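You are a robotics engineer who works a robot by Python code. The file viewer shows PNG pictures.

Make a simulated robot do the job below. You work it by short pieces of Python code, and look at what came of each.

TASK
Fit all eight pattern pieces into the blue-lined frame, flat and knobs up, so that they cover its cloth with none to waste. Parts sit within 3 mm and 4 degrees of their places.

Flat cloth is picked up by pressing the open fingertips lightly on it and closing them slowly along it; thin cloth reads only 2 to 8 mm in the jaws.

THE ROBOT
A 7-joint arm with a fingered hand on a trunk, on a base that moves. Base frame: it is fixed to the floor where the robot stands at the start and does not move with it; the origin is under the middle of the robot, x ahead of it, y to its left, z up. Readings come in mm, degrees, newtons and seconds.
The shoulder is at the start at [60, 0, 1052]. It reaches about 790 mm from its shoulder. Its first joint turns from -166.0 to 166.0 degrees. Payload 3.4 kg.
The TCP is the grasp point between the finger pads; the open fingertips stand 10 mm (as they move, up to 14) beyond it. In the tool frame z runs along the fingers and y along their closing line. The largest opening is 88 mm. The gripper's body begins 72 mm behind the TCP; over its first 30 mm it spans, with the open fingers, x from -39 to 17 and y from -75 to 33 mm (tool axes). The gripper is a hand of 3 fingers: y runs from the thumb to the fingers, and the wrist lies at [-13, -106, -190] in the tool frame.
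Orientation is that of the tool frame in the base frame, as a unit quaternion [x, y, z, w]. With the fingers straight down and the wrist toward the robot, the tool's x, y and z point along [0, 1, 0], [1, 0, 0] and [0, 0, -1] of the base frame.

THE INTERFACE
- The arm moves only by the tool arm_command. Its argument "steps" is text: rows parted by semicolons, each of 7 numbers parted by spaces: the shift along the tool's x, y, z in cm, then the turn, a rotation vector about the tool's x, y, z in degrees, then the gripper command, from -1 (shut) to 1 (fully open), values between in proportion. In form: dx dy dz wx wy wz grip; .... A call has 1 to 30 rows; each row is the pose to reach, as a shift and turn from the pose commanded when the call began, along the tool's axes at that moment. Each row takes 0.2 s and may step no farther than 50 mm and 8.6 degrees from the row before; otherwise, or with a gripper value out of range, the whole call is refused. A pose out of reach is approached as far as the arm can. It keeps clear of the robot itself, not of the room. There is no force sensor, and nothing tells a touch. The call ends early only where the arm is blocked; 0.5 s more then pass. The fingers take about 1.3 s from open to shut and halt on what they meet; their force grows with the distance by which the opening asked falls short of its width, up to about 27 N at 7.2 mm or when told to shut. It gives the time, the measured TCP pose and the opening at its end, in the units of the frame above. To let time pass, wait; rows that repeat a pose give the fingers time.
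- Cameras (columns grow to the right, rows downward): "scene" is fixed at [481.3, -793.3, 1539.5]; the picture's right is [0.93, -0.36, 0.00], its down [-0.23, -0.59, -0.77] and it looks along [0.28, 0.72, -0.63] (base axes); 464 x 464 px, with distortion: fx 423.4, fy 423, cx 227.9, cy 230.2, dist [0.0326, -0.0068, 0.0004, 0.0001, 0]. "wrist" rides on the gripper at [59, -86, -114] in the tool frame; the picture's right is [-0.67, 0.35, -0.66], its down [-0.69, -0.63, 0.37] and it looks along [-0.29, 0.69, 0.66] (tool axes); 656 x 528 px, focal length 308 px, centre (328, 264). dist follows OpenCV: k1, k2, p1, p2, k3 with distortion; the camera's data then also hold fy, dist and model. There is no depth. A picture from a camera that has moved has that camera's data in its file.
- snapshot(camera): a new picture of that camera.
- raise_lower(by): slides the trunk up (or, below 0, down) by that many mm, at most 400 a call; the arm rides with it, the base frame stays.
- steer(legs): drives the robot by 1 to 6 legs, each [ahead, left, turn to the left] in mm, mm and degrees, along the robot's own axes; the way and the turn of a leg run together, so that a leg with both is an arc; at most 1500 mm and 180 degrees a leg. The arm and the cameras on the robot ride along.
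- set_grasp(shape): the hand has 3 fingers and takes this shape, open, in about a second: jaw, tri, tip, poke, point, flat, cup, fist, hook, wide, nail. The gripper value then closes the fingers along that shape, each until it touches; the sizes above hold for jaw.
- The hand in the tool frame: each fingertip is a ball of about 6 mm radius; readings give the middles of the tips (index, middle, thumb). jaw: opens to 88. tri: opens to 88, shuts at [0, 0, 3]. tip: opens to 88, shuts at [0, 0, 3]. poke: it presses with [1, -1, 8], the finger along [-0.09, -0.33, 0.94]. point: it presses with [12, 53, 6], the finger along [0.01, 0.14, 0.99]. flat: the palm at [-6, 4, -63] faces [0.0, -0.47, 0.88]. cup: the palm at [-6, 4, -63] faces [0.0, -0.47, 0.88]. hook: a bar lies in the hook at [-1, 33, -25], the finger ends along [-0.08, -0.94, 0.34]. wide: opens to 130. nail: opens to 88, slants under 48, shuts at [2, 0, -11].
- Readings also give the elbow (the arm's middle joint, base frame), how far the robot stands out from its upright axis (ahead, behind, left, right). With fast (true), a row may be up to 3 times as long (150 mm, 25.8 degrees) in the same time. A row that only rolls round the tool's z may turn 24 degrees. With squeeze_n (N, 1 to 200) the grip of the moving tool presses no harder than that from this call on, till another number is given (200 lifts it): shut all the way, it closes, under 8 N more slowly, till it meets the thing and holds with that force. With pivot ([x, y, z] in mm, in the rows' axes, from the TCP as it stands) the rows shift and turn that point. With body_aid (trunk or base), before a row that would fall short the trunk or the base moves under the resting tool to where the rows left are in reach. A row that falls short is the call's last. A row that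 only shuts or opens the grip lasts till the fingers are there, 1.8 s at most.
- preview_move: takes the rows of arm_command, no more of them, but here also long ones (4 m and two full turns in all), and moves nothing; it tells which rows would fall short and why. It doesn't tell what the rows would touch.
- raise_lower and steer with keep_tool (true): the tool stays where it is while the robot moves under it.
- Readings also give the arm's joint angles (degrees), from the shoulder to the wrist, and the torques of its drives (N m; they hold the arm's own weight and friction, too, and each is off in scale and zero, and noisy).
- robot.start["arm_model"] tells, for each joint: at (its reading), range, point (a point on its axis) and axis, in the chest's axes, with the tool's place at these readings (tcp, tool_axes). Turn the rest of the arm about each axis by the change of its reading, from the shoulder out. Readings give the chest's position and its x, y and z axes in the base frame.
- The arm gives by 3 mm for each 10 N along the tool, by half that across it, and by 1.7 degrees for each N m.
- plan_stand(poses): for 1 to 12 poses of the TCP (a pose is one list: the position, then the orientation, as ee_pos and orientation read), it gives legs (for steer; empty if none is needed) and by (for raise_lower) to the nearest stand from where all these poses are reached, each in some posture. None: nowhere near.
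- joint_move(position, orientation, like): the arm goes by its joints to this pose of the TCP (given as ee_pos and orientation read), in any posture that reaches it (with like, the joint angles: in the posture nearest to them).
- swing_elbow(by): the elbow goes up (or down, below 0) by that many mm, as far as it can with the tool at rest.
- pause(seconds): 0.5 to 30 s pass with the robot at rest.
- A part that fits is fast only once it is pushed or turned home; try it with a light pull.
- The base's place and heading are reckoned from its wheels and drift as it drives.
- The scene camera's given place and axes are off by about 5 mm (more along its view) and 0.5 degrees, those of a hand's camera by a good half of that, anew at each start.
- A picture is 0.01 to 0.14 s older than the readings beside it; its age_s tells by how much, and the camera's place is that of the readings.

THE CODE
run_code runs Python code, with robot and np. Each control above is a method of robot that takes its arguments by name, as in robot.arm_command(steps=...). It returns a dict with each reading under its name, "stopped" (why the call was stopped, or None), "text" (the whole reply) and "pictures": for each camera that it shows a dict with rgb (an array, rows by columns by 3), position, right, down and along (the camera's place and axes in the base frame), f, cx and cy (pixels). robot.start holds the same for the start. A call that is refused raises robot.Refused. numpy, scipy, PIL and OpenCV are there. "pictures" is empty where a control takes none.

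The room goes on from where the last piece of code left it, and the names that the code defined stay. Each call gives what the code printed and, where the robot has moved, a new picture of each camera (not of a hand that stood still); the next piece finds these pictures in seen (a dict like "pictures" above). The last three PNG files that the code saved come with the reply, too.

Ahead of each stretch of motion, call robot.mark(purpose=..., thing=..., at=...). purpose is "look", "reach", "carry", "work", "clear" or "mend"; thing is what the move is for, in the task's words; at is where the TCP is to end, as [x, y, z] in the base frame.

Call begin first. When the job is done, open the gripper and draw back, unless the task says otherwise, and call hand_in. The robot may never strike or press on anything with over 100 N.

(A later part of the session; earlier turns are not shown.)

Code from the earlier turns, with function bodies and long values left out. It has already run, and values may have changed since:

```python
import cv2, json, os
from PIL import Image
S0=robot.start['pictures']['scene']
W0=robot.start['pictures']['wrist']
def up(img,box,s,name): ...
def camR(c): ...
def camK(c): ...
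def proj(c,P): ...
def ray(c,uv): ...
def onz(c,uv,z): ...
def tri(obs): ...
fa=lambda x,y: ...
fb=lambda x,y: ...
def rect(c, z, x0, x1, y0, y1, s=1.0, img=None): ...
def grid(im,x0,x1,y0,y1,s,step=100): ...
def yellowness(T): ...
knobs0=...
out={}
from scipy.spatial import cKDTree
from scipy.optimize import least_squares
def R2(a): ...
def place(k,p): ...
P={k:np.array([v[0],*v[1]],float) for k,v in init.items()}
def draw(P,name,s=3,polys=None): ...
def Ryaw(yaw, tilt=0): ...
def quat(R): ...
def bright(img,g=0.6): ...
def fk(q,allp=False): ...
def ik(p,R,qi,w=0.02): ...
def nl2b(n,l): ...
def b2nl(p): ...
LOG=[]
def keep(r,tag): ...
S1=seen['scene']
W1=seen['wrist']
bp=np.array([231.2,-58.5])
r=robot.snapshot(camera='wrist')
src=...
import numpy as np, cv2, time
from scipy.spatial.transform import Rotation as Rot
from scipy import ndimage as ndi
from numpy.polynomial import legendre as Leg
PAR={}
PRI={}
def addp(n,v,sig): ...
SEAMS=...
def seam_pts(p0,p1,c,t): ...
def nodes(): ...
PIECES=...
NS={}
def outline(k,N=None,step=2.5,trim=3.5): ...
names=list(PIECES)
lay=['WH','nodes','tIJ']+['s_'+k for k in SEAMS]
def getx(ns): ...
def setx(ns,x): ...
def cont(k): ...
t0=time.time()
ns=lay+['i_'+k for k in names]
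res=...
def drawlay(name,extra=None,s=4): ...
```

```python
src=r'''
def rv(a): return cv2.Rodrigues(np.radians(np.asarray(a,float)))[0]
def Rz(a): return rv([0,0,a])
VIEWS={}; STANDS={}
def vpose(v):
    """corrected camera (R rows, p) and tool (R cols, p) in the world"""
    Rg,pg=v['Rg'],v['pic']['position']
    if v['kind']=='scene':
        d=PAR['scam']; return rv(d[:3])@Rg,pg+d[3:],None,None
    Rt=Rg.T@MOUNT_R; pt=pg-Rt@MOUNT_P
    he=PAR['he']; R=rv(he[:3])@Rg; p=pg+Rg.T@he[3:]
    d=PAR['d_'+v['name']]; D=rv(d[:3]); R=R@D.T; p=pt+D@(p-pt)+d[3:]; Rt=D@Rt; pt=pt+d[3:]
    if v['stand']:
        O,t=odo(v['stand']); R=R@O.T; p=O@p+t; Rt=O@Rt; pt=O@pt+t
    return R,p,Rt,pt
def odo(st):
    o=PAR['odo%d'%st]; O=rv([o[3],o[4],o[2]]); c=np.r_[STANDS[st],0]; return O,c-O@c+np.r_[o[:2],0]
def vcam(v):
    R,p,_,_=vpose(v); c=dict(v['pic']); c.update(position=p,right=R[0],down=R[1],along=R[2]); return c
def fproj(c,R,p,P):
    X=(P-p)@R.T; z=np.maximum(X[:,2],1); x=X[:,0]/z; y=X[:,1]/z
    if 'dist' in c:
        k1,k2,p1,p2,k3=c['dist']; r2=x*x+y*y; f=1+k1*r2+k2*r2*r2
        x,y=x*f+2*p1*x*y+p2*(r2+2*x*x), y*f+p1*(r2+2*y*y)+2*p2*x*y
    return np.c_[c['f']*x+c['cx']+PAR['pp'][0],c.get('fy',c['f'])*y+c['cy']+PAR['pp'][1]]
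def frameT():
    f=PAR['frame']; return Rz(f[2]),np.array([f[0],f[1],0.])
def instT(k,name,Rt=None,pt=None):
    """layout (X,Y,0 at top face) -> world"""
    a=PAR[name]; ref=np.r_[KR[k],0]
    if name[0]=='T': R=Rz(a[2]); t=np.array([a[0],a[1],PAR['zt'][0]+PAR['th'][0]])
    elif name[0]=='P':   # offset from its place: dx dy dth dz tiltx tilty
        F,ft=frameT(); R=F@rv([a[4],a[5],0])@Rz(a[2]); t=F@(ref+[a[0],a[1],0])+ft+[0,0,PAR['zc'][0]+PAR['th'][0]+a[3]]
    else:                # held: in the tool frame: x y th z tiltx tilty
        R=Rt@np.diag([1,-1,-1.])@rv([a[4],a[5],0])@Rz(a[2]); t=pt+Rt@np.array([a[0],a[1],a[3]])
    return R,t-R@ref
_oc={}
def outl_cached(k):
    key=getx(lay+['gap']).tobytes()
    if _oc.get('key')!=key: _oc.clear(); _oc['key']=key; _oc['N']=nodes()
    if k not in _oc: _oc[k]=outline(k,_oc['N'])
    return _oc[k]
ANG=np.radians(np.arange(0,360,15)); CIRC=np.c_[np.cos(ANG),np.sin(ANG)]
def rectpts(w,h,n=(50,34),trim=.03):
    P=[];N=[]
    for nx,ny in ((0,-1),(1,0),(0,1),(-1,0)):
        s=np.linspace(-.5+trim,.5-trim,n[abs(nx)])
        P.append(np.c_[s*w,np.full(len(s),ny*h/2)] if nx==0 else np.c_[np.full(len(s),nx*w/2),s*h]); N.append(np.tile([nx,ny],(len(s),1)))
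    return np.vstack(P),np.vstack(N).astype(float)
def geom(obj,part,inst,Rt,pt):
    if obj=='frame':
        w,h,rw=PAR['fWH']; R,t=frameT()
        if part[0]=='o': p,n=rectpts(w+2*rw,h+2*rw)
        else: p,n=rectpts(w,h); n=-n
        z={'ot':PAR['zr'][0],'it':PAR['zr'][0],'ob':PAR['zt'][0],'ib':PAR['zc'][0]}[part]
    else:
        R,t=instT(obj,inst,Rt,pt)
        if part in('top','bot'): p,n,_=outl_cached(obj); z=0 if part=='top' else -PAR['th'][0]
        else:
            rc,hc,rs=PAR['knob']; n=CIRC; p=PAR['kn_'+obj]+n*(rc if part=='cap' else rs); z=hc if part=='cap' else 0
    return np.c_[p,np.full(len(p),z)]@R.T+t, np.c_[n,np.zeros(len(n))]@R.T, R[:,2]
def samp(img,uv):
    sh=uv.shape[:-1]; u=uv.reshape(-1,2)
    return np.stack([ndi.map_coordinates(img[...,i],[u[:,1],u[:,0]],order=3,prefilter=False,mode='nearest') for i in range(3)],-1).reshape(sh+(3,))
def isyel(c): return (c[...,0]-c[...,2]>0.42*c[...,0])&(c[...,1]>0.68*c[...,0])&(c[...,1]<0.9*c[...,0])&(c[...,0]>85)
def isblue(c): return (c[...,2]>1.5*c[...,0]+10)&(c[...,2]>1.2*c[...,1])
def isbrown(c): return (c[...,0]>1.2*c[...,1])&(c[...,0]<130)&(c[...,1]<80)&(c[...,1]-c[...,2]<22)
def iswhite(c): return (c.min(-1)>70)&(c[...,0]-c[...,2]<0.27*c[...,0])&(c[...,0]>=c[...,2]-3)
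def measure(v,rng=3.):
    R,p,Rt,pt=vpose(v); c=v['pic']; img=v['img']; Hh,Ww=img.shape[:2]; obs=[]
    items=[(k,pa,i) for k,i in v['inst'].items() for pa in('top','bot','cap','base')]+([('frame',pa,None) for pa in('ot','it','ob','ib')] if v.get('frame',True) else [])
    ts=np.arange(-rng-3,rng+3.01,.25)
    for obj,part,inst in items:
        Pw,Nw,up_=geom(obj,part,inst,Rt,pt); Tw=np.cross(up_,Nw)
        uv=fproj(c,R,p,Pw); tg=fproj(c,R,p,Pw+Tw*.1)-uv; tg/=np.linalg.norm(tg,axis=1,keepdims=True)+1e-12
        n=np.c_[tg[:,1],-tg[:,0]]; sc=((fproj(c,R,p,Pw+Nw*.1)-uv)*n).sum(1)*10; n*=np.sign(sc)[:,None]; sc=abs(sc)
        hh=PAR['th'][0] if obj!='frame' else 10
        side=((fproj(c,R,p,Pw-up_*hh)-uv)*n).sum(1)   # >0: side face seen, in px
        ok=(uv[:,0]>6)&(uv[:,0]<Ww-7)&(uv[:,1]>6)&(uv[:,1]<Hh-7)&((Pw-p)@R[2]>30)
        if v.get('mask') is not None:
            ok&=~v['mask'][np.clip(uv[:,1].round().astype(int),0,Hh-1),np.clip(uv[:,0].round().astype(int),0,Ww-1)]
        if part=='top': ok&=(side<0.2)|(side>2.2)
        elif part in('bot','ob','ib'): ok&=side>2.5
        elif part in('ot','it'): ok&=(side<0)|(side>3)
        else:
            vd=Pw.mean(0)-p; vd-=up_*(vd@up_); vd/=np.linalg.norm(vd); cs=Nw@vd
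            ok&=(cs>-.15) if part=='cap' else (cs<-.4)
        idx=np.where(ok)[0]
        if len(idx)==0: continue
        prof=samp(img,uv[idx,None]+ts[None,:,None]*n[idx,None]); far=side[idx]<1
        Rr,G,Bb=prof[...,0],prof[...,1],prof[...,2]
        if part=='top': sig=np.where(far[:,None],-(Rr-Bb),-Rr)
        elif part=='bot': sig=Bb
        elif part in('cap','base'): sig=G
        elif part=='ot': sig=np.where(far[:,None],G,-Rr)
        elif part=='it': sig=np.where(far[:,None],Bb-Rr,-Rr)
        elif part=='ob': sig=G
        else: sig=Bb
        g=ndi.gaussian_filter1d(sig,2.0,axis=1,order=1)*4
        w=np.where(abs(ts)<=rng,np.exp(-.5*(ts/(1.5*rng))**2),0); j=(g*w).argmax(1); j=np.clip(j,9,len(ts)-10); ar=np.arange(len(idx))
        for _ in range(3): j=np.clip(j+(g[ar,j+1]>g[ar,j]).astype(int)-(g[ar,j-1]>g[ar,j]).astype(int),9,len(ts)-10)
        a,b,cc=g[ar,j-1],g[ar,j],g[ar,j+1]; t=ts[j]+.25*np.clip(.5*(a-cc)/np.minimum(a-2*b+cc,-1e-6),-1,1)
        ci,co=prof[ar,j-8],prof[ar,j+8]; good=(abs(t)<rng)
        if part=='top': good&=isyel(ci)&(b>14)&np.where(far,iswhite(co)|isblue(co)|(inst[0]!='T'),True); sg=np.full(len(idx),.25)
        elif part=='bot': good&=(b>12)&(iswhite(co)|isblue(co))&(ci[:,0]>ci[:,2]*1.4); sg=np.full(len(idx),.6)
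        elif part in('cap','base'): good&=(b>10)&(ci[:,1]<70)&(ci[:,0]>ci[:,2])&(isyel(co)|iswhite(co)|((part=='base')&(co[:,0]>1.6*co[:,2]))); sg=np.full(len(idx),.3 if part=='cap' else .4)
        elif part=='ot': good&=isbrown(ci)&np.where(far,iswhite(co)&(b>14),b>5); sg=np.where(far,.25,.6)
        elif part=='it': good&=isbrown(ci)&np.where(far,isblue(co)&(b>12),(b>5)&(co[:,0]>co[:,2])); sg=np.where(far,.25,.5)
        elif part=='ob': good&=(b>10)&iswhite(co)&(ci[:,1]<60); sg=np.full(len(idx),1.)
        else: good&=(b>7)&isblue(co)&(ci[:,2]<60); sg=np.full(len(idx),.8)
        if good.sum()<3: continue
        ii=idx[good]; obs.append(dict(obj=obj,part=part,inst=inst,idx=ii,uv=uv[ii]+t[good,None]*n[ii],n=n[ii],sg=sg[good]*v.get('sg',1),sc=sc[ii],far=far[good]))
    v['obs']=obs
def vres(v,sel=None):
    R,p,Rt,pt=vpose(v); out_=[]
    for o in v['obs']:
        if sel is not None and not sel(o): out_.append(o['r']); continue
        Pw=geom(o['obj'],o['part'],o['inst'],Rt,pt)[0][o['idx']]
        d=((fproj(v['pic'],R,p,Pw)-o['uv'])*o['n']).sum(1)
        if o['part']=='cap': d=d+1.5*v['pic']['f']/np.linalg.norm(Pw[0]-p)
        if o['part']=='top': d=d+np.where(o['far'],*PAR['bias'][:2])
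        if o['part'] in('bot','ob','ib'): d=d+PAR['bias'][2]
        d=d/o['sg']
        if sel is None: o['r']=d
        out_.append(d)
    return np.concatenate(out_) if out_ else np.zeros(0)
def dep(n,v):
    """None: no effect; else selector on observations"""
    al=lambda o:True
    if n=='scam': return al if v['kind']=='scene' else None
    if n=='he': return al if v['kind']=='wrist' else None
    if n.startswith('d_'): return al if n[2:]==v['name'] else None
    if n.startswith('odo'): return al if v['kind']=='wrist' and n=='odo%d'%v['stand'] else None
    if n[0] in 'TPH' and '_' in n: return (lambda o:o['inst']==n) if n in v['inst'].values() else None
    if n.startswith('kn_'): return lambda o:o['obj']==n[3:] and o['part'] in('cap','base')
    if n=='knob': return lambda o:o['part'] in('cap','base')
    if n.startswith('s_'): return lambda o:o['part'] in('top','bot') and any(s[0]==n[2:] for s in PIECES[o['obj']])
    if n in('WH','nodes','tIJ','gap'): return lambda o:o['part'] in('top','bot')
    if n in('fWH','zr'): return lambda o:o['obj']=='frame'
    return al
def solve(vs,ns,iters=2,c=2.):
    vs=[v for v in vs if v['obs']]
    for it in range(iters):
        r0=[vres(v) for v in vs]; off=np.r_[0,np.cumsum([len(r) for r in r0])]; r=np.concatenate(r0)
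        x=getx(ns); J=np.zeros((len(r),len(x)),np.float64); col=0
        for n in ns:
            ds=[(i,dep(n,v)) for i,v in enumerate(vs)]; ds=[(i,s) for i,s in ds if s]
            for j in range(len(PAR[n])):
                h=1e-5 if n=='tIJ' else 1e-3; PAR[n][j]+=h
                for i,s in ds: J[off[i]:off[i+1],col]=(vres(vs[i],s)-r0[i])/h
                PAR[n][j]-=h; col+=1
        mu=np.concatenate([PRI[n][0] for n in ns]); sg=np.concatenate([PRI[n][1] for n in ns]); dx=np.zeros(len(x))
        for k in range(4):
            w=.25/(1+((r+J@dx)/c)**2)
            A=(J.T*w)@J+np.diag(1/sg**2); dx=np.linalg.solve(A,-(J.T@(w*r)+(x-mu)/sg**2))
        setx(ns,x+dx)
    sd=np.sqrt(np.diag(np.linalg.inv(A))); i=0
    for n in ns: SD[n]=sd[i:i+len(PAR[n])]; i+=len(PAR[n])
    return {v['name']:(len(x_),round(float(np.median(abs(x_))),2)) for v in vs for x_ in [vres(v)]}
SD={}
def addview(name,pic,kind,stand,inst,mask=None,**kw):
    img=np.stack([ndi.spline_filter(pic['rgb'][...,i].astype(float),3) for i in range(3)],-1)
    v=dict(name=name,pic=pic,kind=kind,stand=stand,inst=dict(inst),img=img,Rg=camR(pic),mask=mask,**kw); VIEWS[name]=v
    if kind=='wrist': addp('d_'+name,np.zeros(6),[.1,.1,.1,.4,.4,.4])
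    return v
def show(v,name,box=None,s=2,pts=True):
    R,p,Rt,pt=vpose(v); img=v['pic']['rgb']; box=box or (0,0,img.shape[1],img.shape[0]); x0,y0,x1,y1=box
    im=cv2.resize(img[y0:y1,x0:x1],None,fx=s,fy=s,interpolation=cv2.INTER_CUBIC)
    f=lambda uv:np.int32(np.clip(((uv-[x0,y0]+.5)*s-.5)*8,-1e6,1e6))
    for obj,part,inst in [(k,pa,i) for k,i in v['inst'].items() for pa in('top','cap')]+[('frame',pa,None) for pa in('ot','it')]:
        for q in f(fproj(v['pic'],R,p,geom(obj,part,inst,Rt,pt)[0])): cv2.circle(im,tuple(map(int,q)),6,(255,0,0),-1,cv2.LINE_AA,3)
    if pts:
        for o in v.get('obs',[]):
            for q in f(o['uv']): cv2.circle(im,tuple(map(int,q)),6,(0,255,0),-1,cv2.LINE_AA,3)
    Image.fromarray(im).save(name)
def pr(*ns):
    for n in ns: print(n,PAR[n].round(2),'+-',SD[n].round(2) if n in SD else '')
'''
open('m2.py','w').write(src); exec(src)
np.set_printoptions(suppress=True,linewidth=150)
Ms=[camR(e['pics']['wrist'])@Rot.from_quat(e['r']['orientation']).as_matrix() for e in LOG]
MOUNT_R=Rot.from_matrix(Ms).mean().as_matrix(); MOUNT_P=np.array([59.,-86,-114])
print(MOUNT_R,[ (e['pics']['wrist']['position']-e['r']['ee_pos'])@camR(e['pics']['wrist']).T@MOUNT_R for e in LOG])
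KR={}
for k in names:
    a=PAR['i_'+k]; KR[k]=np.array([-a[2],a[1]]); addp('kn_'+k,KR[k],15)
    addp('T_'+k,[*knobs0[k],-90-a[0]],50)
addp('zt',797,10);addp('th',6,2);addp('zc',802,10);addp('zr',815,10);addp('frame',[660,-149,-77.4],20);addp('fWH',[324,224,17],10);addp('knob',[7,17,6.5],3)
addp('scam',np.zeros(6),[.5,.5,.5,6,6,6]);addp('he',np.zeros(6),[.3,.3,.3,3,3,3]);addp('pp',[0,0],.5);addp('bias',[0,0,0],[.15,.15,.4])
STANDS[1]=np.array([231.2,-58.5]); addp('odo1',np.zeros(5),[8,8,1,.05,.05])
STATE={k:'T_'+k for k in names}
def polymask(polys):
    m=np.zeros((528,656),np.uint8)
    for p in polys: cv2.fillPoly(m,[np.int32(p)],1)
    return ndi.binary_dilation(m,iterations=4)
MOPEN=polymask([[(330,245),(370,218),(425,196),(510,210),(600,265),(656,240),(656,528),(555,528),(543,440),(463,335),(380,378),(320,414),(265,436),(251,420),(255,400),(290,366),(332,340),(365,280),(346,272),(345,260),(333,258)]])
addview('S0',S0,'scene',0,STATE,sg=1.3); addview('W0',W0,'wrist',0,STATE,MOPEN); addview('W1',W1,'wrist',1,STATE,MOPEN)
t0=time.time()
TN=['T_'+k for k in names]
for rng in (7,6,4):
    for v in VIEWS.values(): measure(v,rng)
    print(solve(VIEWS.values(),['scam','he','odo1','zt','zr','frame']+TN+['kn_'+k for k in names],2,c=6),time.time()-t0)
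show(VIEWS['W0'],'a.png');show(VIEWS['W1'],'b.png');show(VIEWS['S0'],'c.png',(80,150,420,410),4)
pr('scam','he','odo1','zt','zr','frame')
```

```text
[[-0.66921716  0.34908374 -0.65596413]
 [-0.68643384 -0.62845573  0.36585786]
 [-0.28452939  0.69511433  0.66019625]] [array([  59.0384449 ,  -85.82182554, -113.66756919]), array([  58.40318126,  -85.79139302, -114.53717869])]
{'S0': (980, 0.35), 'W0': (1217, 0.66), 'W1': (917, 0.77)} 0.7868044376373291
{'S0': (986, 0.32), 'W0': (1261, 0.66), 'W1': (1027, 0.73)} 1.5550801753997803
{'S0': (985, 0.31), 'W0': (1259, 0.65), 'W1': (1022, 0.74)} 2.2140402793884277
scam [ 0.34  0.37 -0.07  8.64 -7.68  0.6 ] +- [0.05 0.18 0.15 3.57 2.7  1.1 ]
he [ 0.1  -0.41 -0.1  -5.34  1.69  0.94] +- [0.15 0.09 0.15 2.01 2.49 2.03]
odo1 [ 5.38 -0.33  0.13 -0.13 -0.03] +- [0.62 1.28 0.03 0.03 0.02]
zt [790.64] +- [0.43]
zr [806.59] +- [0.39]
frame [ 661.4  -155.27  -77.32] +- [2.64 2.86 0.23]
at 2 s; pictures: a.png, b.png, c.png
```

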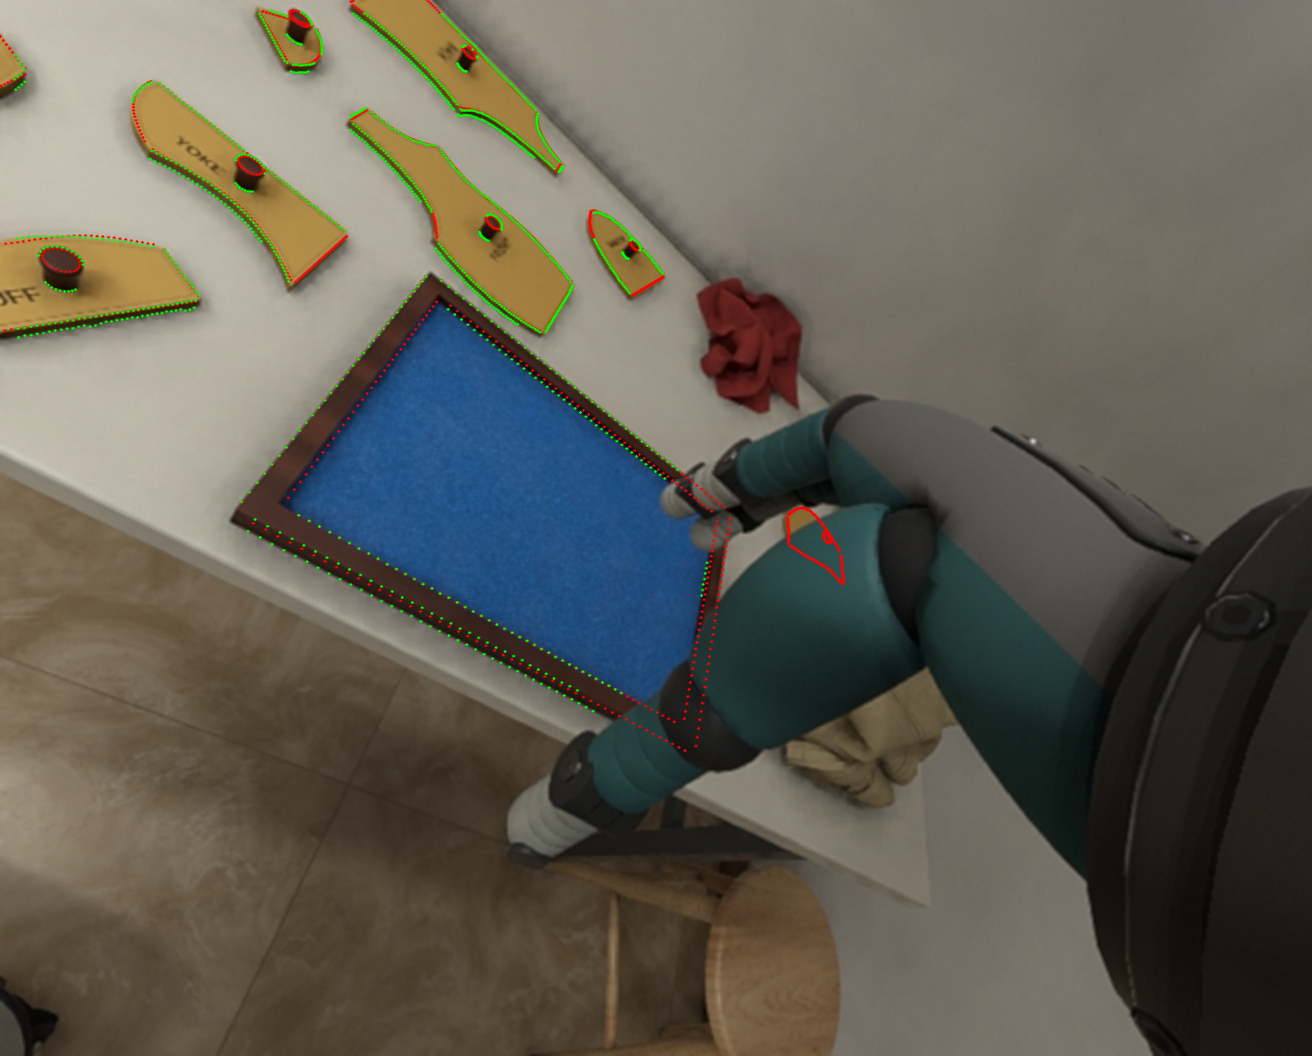

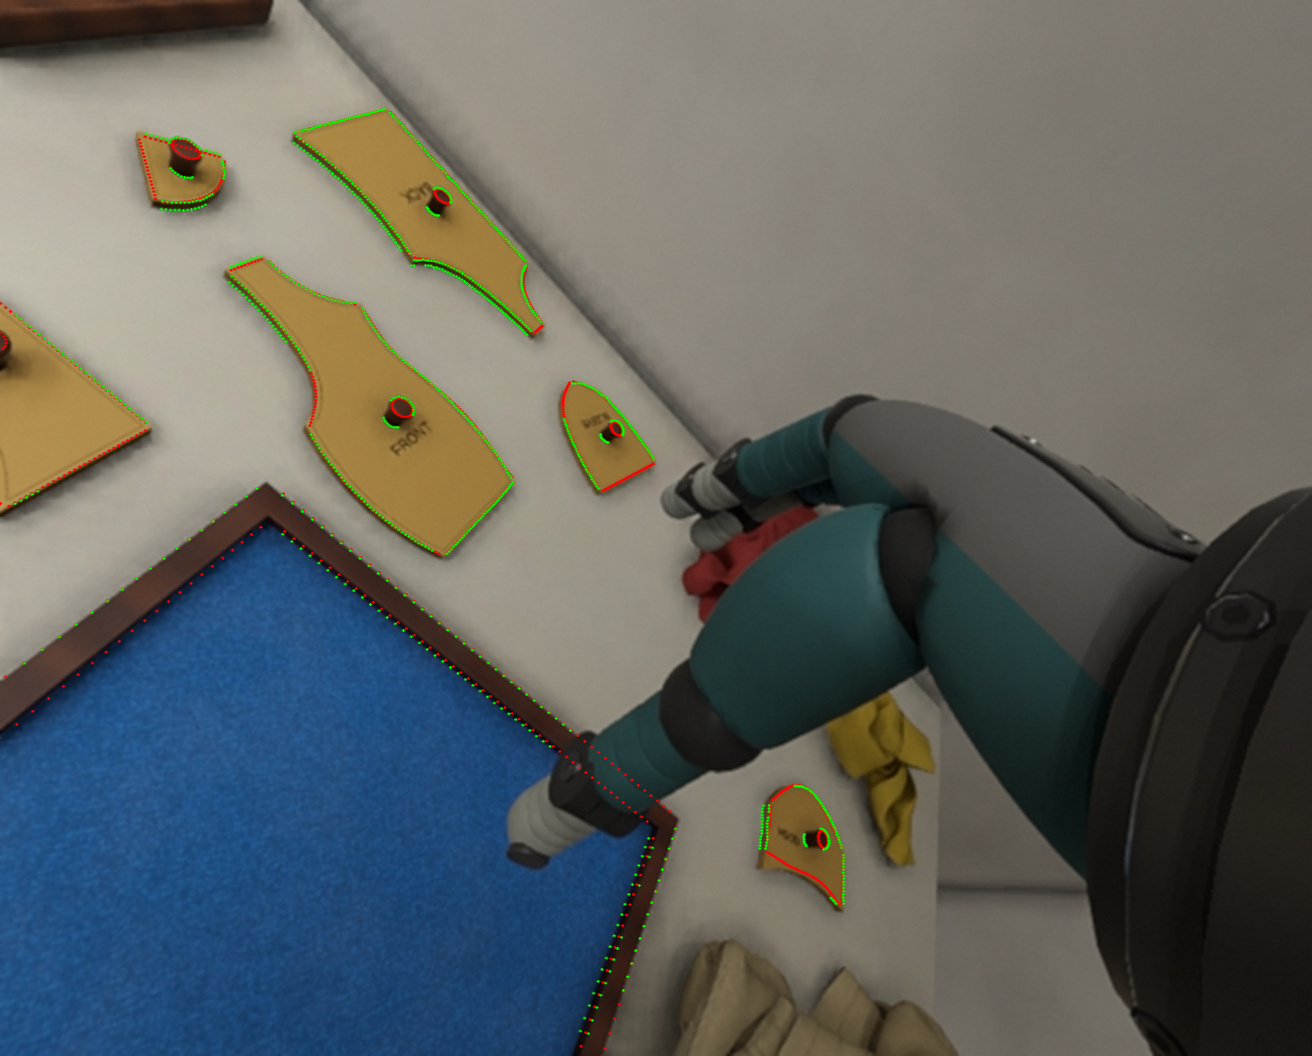

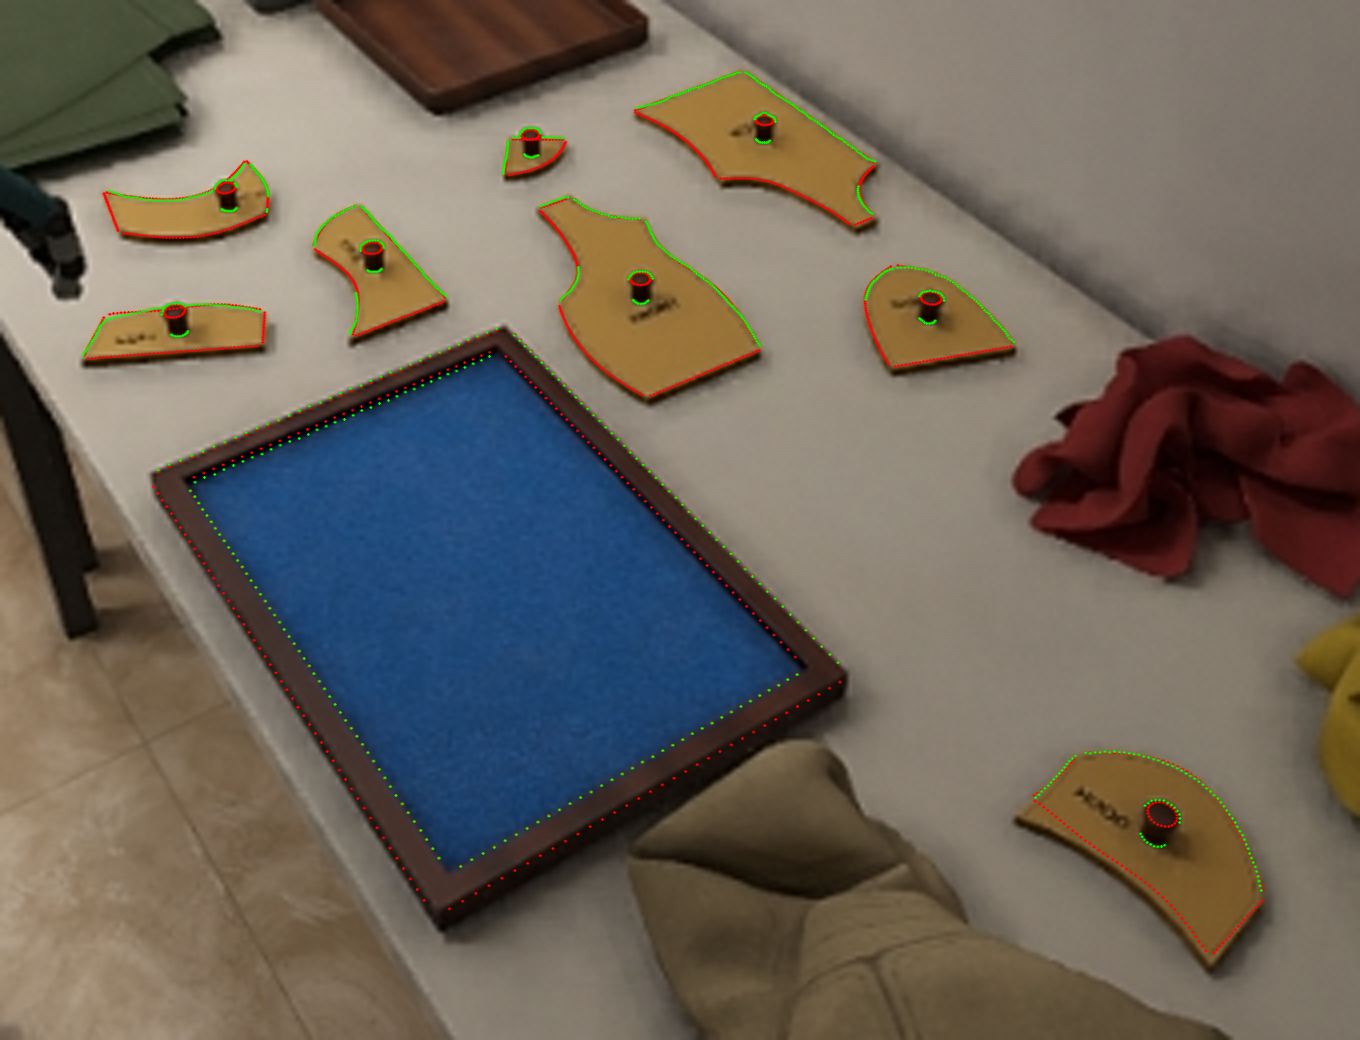

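```python
src=open('m2.py').read().replace("ok&=(side<0.2)|(side>2.2)","ok&=(side<0.2)|(side>1.3)").replace("(inst[0]!='T'),True); sg=np.full(len(idx),.25)","(inst[0]!='T'),True); sg=np.where(far|(side[idx]>2.5),.25,.6)").replace("VIEWS={}; STANDS={}","").replace("SD={}\n","")
open('m2.py','w').write(src); exec(src)
PAR['s_JN'][:]=[0,0,9,0,0,0]; PAR['tIJ'][1]+=.04; PAR['nodes'][13]-=1; PAR['nodes'][4]+=3
for k in SEAMS:
    m=len(PAR['s_'+k]); PRI['s_'+k]=(PRI['s_'+k][0],np.array([8,4,30,15,2,1,.7,.7][:m]))
def allnames(vs):
    ins=sorted({i for v in vs for i in v['inst'].values()})
    return ['scam','he','pp','bias','zt','th','zc','zr','frame','fWH','knob','gap']+lay+['odo%d'%s_ for s_ in STANDS]+ins+['kn_'+k for k in names]+['d_'+v['name'] for v in vs if v['kind']=='wrist']
t0=time.time()
for rng in (6,5,4,3,3,2.5):
    for v in VIEWS.values(): measure(v,rng)
    print(solve(VIEWS.values(),allnames(VIEWS.values()),1,c=4 if rng>3 else 2),time.time()-t0)
show(VIEWS['W0'],'a.png',(0,0,420,380),3);show(VIEWS['S0'],'c.png',(80,150,420,410),4); drawlay('b.png')
pr('scam','he','odo1','pp','bias','zt','th','zc','zr','frame','fWH','knob','gap','WH',*TN,*['kn_'+k for k in names],*['s_'+k for k in SEAMS])
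```

```text
{'S0': (1311, 0.16), 'W0': (1293, 0.22), 'W1': (1109, 0.22)} 1.0451734066009521
{'S0': (1359, 0.17), 'W0': (1415, 0.22), 'W1': (1228, 0.21)} 2.0775461196899414
{'S0': (1362, 0.17), 'W0': (1415, 0.21), 'W1': (1227, 0.22)} 3.177624225616455
{'S0': (1365, 0.16), 'W0': (1416, 0.21), 'W1': (1226, 0.21)} 4.206098556518555
{'S0': (1364, 0.16), 'W0': (1415, 0.21), 'W1': (1227, 0.22)} 5.244770765304565
{'S0': (1364, 0.16), 'W0': (1415, 0.21), 'W1': (1227, 0.21)} 6.3338518142700195
scam [ 0.27  0.28 -0.13  5.41 -0.72 -1.53] +- [0.09 0.2  0.16 3.69 4.58 3.52]
he [ 0.14 -0.18 -0.08 -0.67  0.38 -0.99] +- [0.17 0.13 0.16 2.62 2.68 2.62]
odo1 [ 2.21  2.86 -0.04 -0.01  0.  ] +- [2.   1.84 0.14 0.05 0.04]
pp [-0.15 -0.01] +- [0.39 0.44]
bias [-0.07  0.08 -0.2 ] +- [0.06 0.07 0.27]
zt [795.61] +- [3.46]
th [7.33] +- [0.63]
zc [807.09] +- [3.41]
zr [814.76] +- [3.33]
frame [ 658.5  -154.32  -77.38] +- [3.21 2.92 0.24]
fWH [323.9  223.02  14.53] +- [2.05 1.43 0.24]
knob [ 7.19 16.13  6.15] +- [0.15 0.35 0.29]
gap [0.88] +- [0.28]
WH [323.47 221.31] +- [2.16 1.42]
T_back [1010.97  197.27 -167.36] +- [4.61 4.41 0.26]
T_small [831.27 249.18 -23.51] +- [4.79 3.85 0.63]
T_pocket [1018.22  -41.44 -187.29] +- [4.74 4.08 0.54]
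T_front [843.21  48.56  10.52] +- [4.08 3.73 0.27]
T_yoke [679.59 146.08 -78.29] +- [3.3  4.07 0.27]
T_collar [ 600.19  262.29 -177.04] +- [3.85 4.33 0.68]
T_hood [ 922.96 -436.8   -66.25] +- [4.38 3.58 0.53]
T_cuff [539.33 128.69 -14.17] +- [3.05 3.96 0.32]
kn_back [-112.52  -20.44] +- [0.92 0.37]
kn_small [-141.87   89.21] +- [1.01 0.74]
kn_pocket [-49.29  66.78] +- [0.65 0.68]
kn_front [  2.42 -20.67] +- [0.43 0.29]
kn_yoke [99.75 85.22] +- [0.78 0.7 ]
kn_collar [80.5  36.98] +- [1.22 1.39]
kn_hood [107.1  -30.38] +- [0.89 0.55]
kn_cuff [103.95 -87.83] +- [0.79 0.66]
s_AB [  0.29   1.65 -15.75   0.34  -0.86  -0.16] +- [6.7  2.88 0.85 5.67 1.55 0.85]
s_CD [  6.69   1.75 -18.87  -6.72  -1.25   0.17   0.2 ] +- [5.42 3.44 0.95 3.6  1.66 0.86 0.6 ]
s_ED [ 4.78  1.94 20.06  5.47  1.48 -0.38 -0.17] +- [5.63 3.39 0.84 3.87 1.57 0.8  0.58]
s_DF [  0.     0.09 -11.09  -0.11  -0.09   0.03] +- [7.84 3.63 0.74 3.1  1.06 0.68]
s_GH [  0.04  -0.01 -10.41   0.21   0.02   0.1 ] +- [7.54 3.18 0.95 5.12 1.44 0.82]
s_S [-10.61  -4.8    0.11  16.46  -1.54  -0.66   1.     0.34] +- [3.9  3.4  0.82 1.17 1.66 0.89 0.61 0.56]
s_HL [-0.33  0.6  18.39 -1.04  0.39  0.19] +- [7.38 3.19 1.15 5.09 1.5  0.82]
s_IM [-1.86  1.18 34.49 -2.35  0.26 -0.1 ] +- [6.56 2.65 1.37 8.06 1.77 0.91]
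s_JN [-0.04 -0.34 12.04  0.25 -0.3   0.06] +- [7.77 3.58 1.1  3.74 1.31 0.85]
at 2 s; pictures: a.png, c.png, b.png
```

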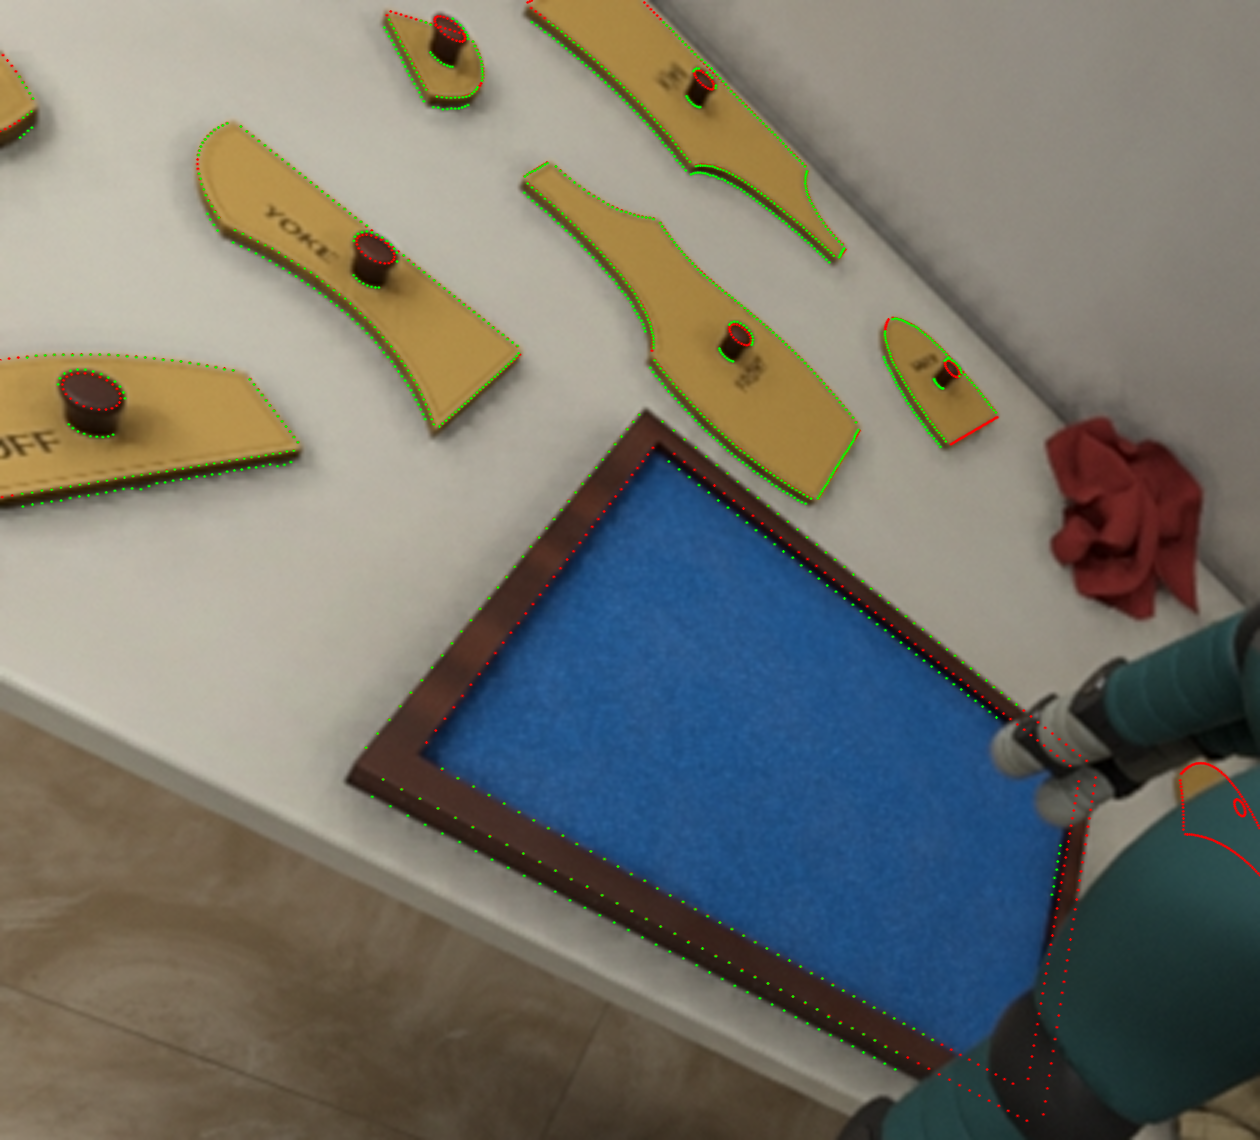

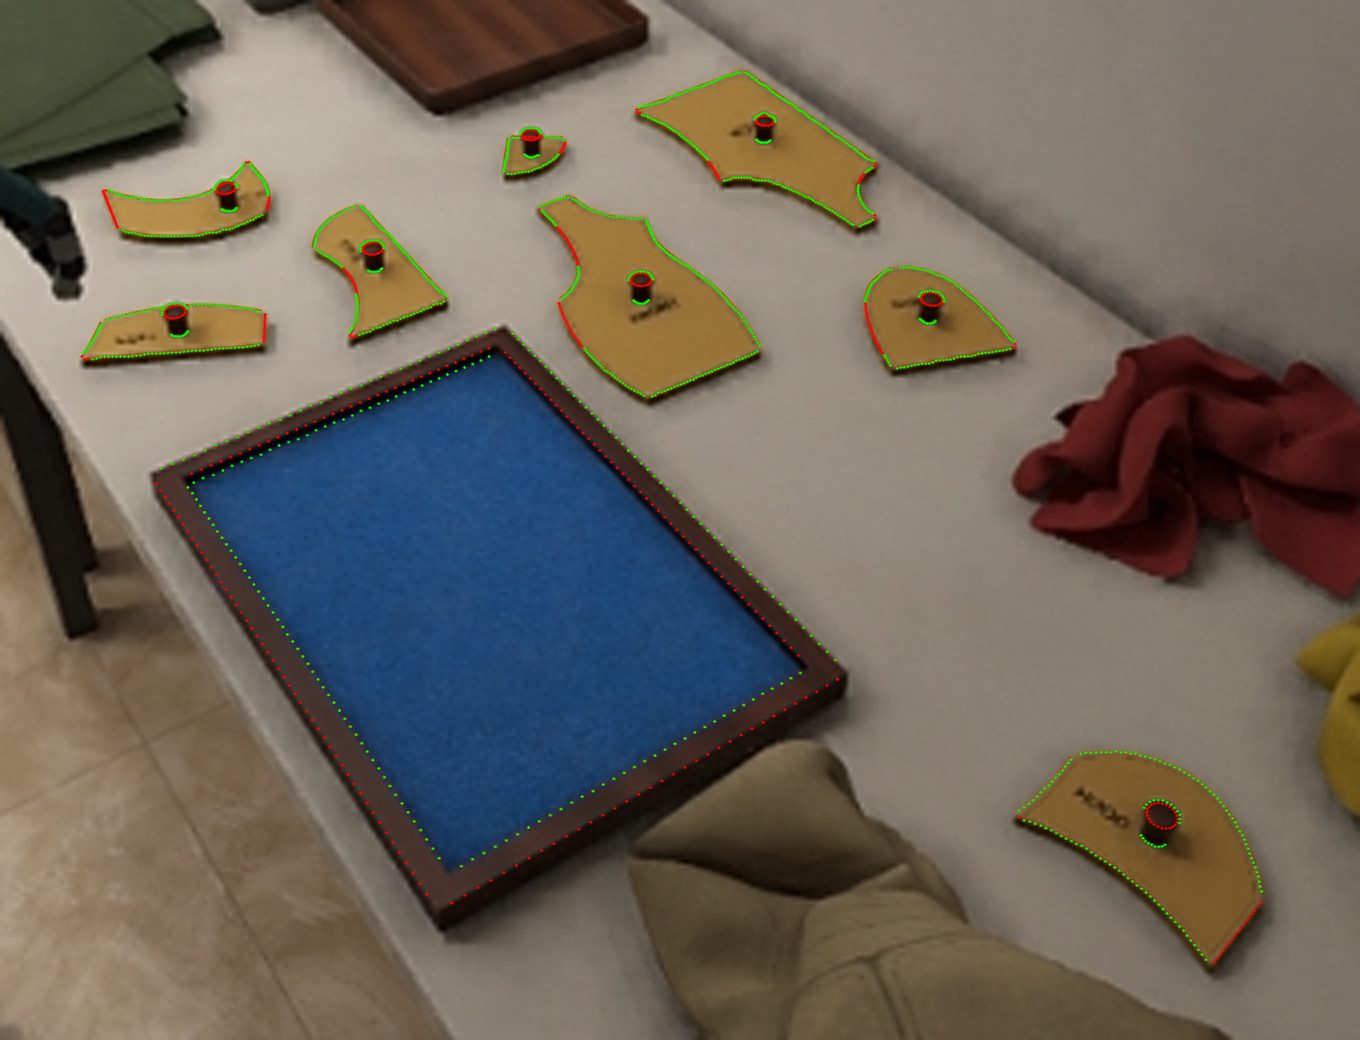

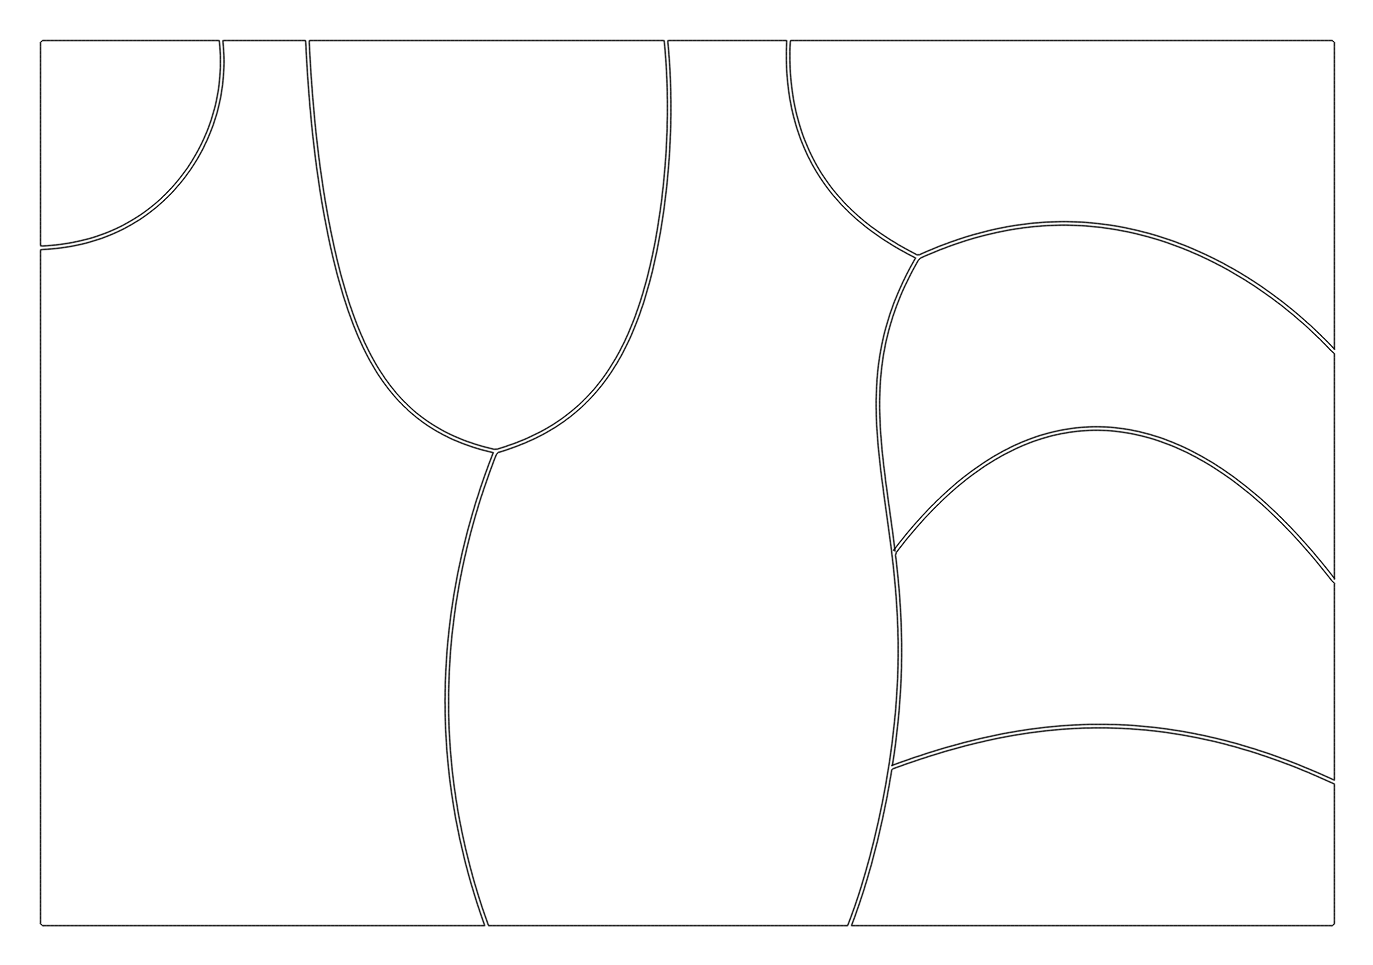

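```python
for k in SEAMS:
    if k!='S':
        mu,sg=PRI['s_'+k]; sg[4:]=.1
        if k in('DF','GH','HL','IM','JN'): sg[1]=.5; sg[3]=.5; mu[3]=0
for rng in (2.5,2.5):
    for v in VIEWS.values(): measure(v,rng)
    print(solve(VIEWS.values(),allnames(VIEWS.values()),1))
pr('gap','WH','fWH','he')
def drawtips(pic,tips,name,box=(230,200,430,450),s=5):
    v=dict(kind='wrist',Rg=camR(pic),pic=pic,name='tmp',stand=0); PAR['d_tmp']=np.zeros(6)
    R,p,Rt,pt=vpose(v); x0,y0,x1,y1=box
    im=cv2.resize(bright(pic['rgb'],.8)[y0:y1,x0:x1],None,fx=s,fy=s,interpolation=cv2.INTER_CUBIC)
    for t in tips:
        c=pt+Rt@np.array(t); d=(c-p)/np.linalg.norm(c-p); a=np.cross(d,[0,0,1]); a/=np.linalg.norm(a); b=np.cross(d,a)
        uv=fproj(pic,R,p,c+6*(CIRC[:,:1]*a+CIRC[:,1:]*b))
        cv2.polylines(im,[np.int32((uv-[x0,y0]+.5)*s)],True,(255,0,0),1,cv2.LINE_AA)
    Image.fromarray(im).save(name)
drawtips(W1,LOG[-1]['r']['fingertips'],'a.png')
import re
def pv(steps):
    t=robot.preview_move(steps=steps)['text']; return np.array(json.loads(t[t.index('[[',t.index('fingertips')):].split('\n')[0]))
a0=pv("0 0 0 0 0 0 1"); print(a0)
ax=[(pv(" ".join(str(300*(i==j)) for j in range(3))+" 0 0 0 1")-a0).mean(0)/3000 for i in range(3)]
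print(np.array(ax).T)
```

```text
<string>:155: RuntimeWarning: divide by zero encountered in divide
{'S0': (1364, nan), 'W0': (1415, nan), 'W1': (1227, nan)}
<string>:81: RuntimeWarning: invalid value encountered in cast
Traceback (most recent call last):
  File "code14", line 8, in <module>
    print(solve(VIEWS.values(),allnames(VIEWS.values()),1))
          ~~~~~^^^^^^^^^^^^^^^^^^^^^^^^^^^^^^^^^^^^^^^^^^^
ValueError: need at least one array to concatenate
at 2 s; pictures: none, as the robot has not moved
```

```python
txt='''scam 0.27  0.28 -0.13  5.41 -0.72 -1.53
he 0.14 -0.18 -0.08 -0.67  0.38 -0.99
odo1 2.21  2.86 -0.04 -0.01  0.
pp -0.15 -0.01
bias -0.07  0.08 -0.2
zt 795.61
th 7.33
zc 807.09
zr 814.76
frame 658.5  -154.32  -77.38
fWH 323.9  223.02  14.53
knob 7.19 16.13  6.15
gap 0.88
WH 323.47 221.31
T_back 1010.97  197.27 -167.36
T_small 831.27 249.18 -23.51
T_pocket 1018.22  -41.44 -187.29
T_front 843.21  48.56  10.52
T_yoke 679.59 146.08 -78.29
T_collar 600.19  262.29 -177.04
T_hood 922.96 -436.8   -66.25
T_cuff 539.33 128.69 -14.17
kn_back -112.52  -20.44
kn_small -141.87   89.21
kn_pocket -49.29  66.78
kn_front 2.42 -20.67
kn_yoke 99.75 85.22
kn_collar 80.5  36.98
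kn_hood 107.1  -30.38
kn_cuff 103.95 -87.83
s_AB 0.29   1.65 -15.75   0.34  -0.86  -0.16
s_CD 6.69   1.75 -18.87  -6.72  -1.25   0.17   0.2
s_ED 4.78  1.94 20.06  5.47  1.48 -0.38 -0.17
s_DF 0.     0.09 -11.09  -0.11  -0.09   0.03
s_GH 0.04  -0.01 -10.41   0.21   0.02   0.1
s_S -10.61  -4.8    0.11  16.46  -1.54  -0.66   1.     0.34
s_HL -0.33  0.6  18.39 -1.04  0.39  0.19
s_IM -1.86  1.18 34.49 -2.35  0.26 -0.1
s_JN -0.04 -0.34 12.04  0.25 -0.3   0.06
nodes 58.8 -116.6 -95 -48 8 -5.3 -50.2 25.3 57.6 56.5 40.6 33 -24.4 -74.6
d_W0 0 0 0 0 0 0
d_W1 0 0 0 0 0 0'''
for l in txt.split('\n'):
    a=l.split(); PAR[a[0]]=np.array(a[1:],float)
PAR['tIJ']=np.array([.5,.8]); N=nodes(); tt=np.linspace(0,1,1001); sp=seam_pts(N['Hn'],N['K'],PAR['s_S'],tt)
PAR['tIJ']=np.array([tt[abs(sp[:,1]-y).argmin()] for y in(-17.2,-71)])
for k in SEAMS:
    mu,sg=PRI['s_'+k]; sg=sg.astype(float)
    if k!='S': sg[4:]=.3
    if k in('DF','GH','HL','IM','JN'): sg[1]=1; sg[3]=1; mu[3]=0
    PRI['s_'+k]=(mu,sg)
NS.clear(); _oc.clear()
import copy
def refit(vs=None,rngs=(2.5,2.5),ns=None,c=2):
    vs=list(vs or VIEWS.values()); bak=copy.deepcopy(PAR)
    try:
        for rng in rngs:
            for v in vs: measure(v,rng)
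            o=solve(vs,ns or allnames(vs),1,c=c if rng<=3 else 5)
            assert all(np.isfinite(x).all() for x in PAR.values())
    except Exception:
        PAR.update(bak); raise
    return o
print(refit(rngs=(3,2.5,2.5)))
pr('gap','WH','fWH','he','zt')
def drawtips(pic,tips,name,box=(230,200,430,450),s=5):
    v=dict(kind='wrist',Rg=camR(pic),pic=pic,name='tmp',stand=0); PAR['d_tmp']=np.zeros(6)
    R,p,Rt,pt=vpose(v); x0,y0,x1,y1=box
    im=cv2.resize(bright(pic['rgb'],.8)[y0:y1,x0:x1],None,fx=s,fy=s,interpolation=cv2.INTER_CUBIC)
    for t in tips:
        c=pt+Rt@np.array(t); d=(c-p)/np.linalg.norm(c-p); a=np.cross(d,[0,0,1]); a/=np.linalg.norm(a); b=np.cross(d,a)
        uv=fproj(pic,R,p,c+6*(CIRC[:,:1]*a+CIRC[:,1:]*b))
        cv2.polylines(im,[np.int32((uv-[x0,y0]+.5)*s)],True,(255,0,0),1,cv2.LINE_AA)
    Image.fromarray(im).save(name)
drawtips(W1,LOG[-1]['r']['fingertips'],'a.png')
def pv(steps):
    t=robot.preview_move(steps=steps)['text']; return np.array(json.loads(t[t.index('[[',t.index('fingertips at')):].split('\n')[0]))
a0=pv("0 0 0 0 0 0 1"); print(a0)
ax=[(pv(" ".join(str(300*(i==j)) for j in range(3))+" 0 0 0 1")-a0).mean(0)/3000 for i in range(3)]
print(np.array(ax).T)
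```

```text
{'S0': (1367, 0.17), 'W0': (1423, 0.22), 'W1': (1243, 0.22)}
gap [0.9] +- [0.27]
WH [323.49 221.31] +- [2.16 1.42]
fWH [323.91 223.01  14.53] +- [2.05 1.43 0.24]
he [ 0.14 -0.18 -0.08 -0.66  0.38 -1.  ] +- [0.17 0.13 0.16 2.62 2.68 2.62]
zt [795.59] +- [3.46]
[[ 721.  -84. 1064.]
 [ 725.  -98. 1063.]
 [ 625. -110. 1065.]]
Traceback (most recent call last):
  File "code15", line 80, in <module>
    ax=[(pv(" ".join(str(300*(i==j)) for j in range(3))+" 0 0 0 1")-a0).mean(0)/3000 for i in range(3)]
         ~~^^^^^^^^^^^^^^^^^^^^^^^^^^^^^^^^^^^^^^^^^^^^^^^^^^^^^^^^
  File "code15", line 78, in pv
    t=robot.preview_move(steps=steps)['text']; return np.array(json.loads(t[t.index('[[',t.index('fingertips at')):].split('\n')[0]))
      ~~~~~~~~~~~~~~~~~~^^^^^^^^^^^^^
Refused: 300.0 is not a number from -150 to 150
at 2 s; pictures: scene, wrist, a.png
```

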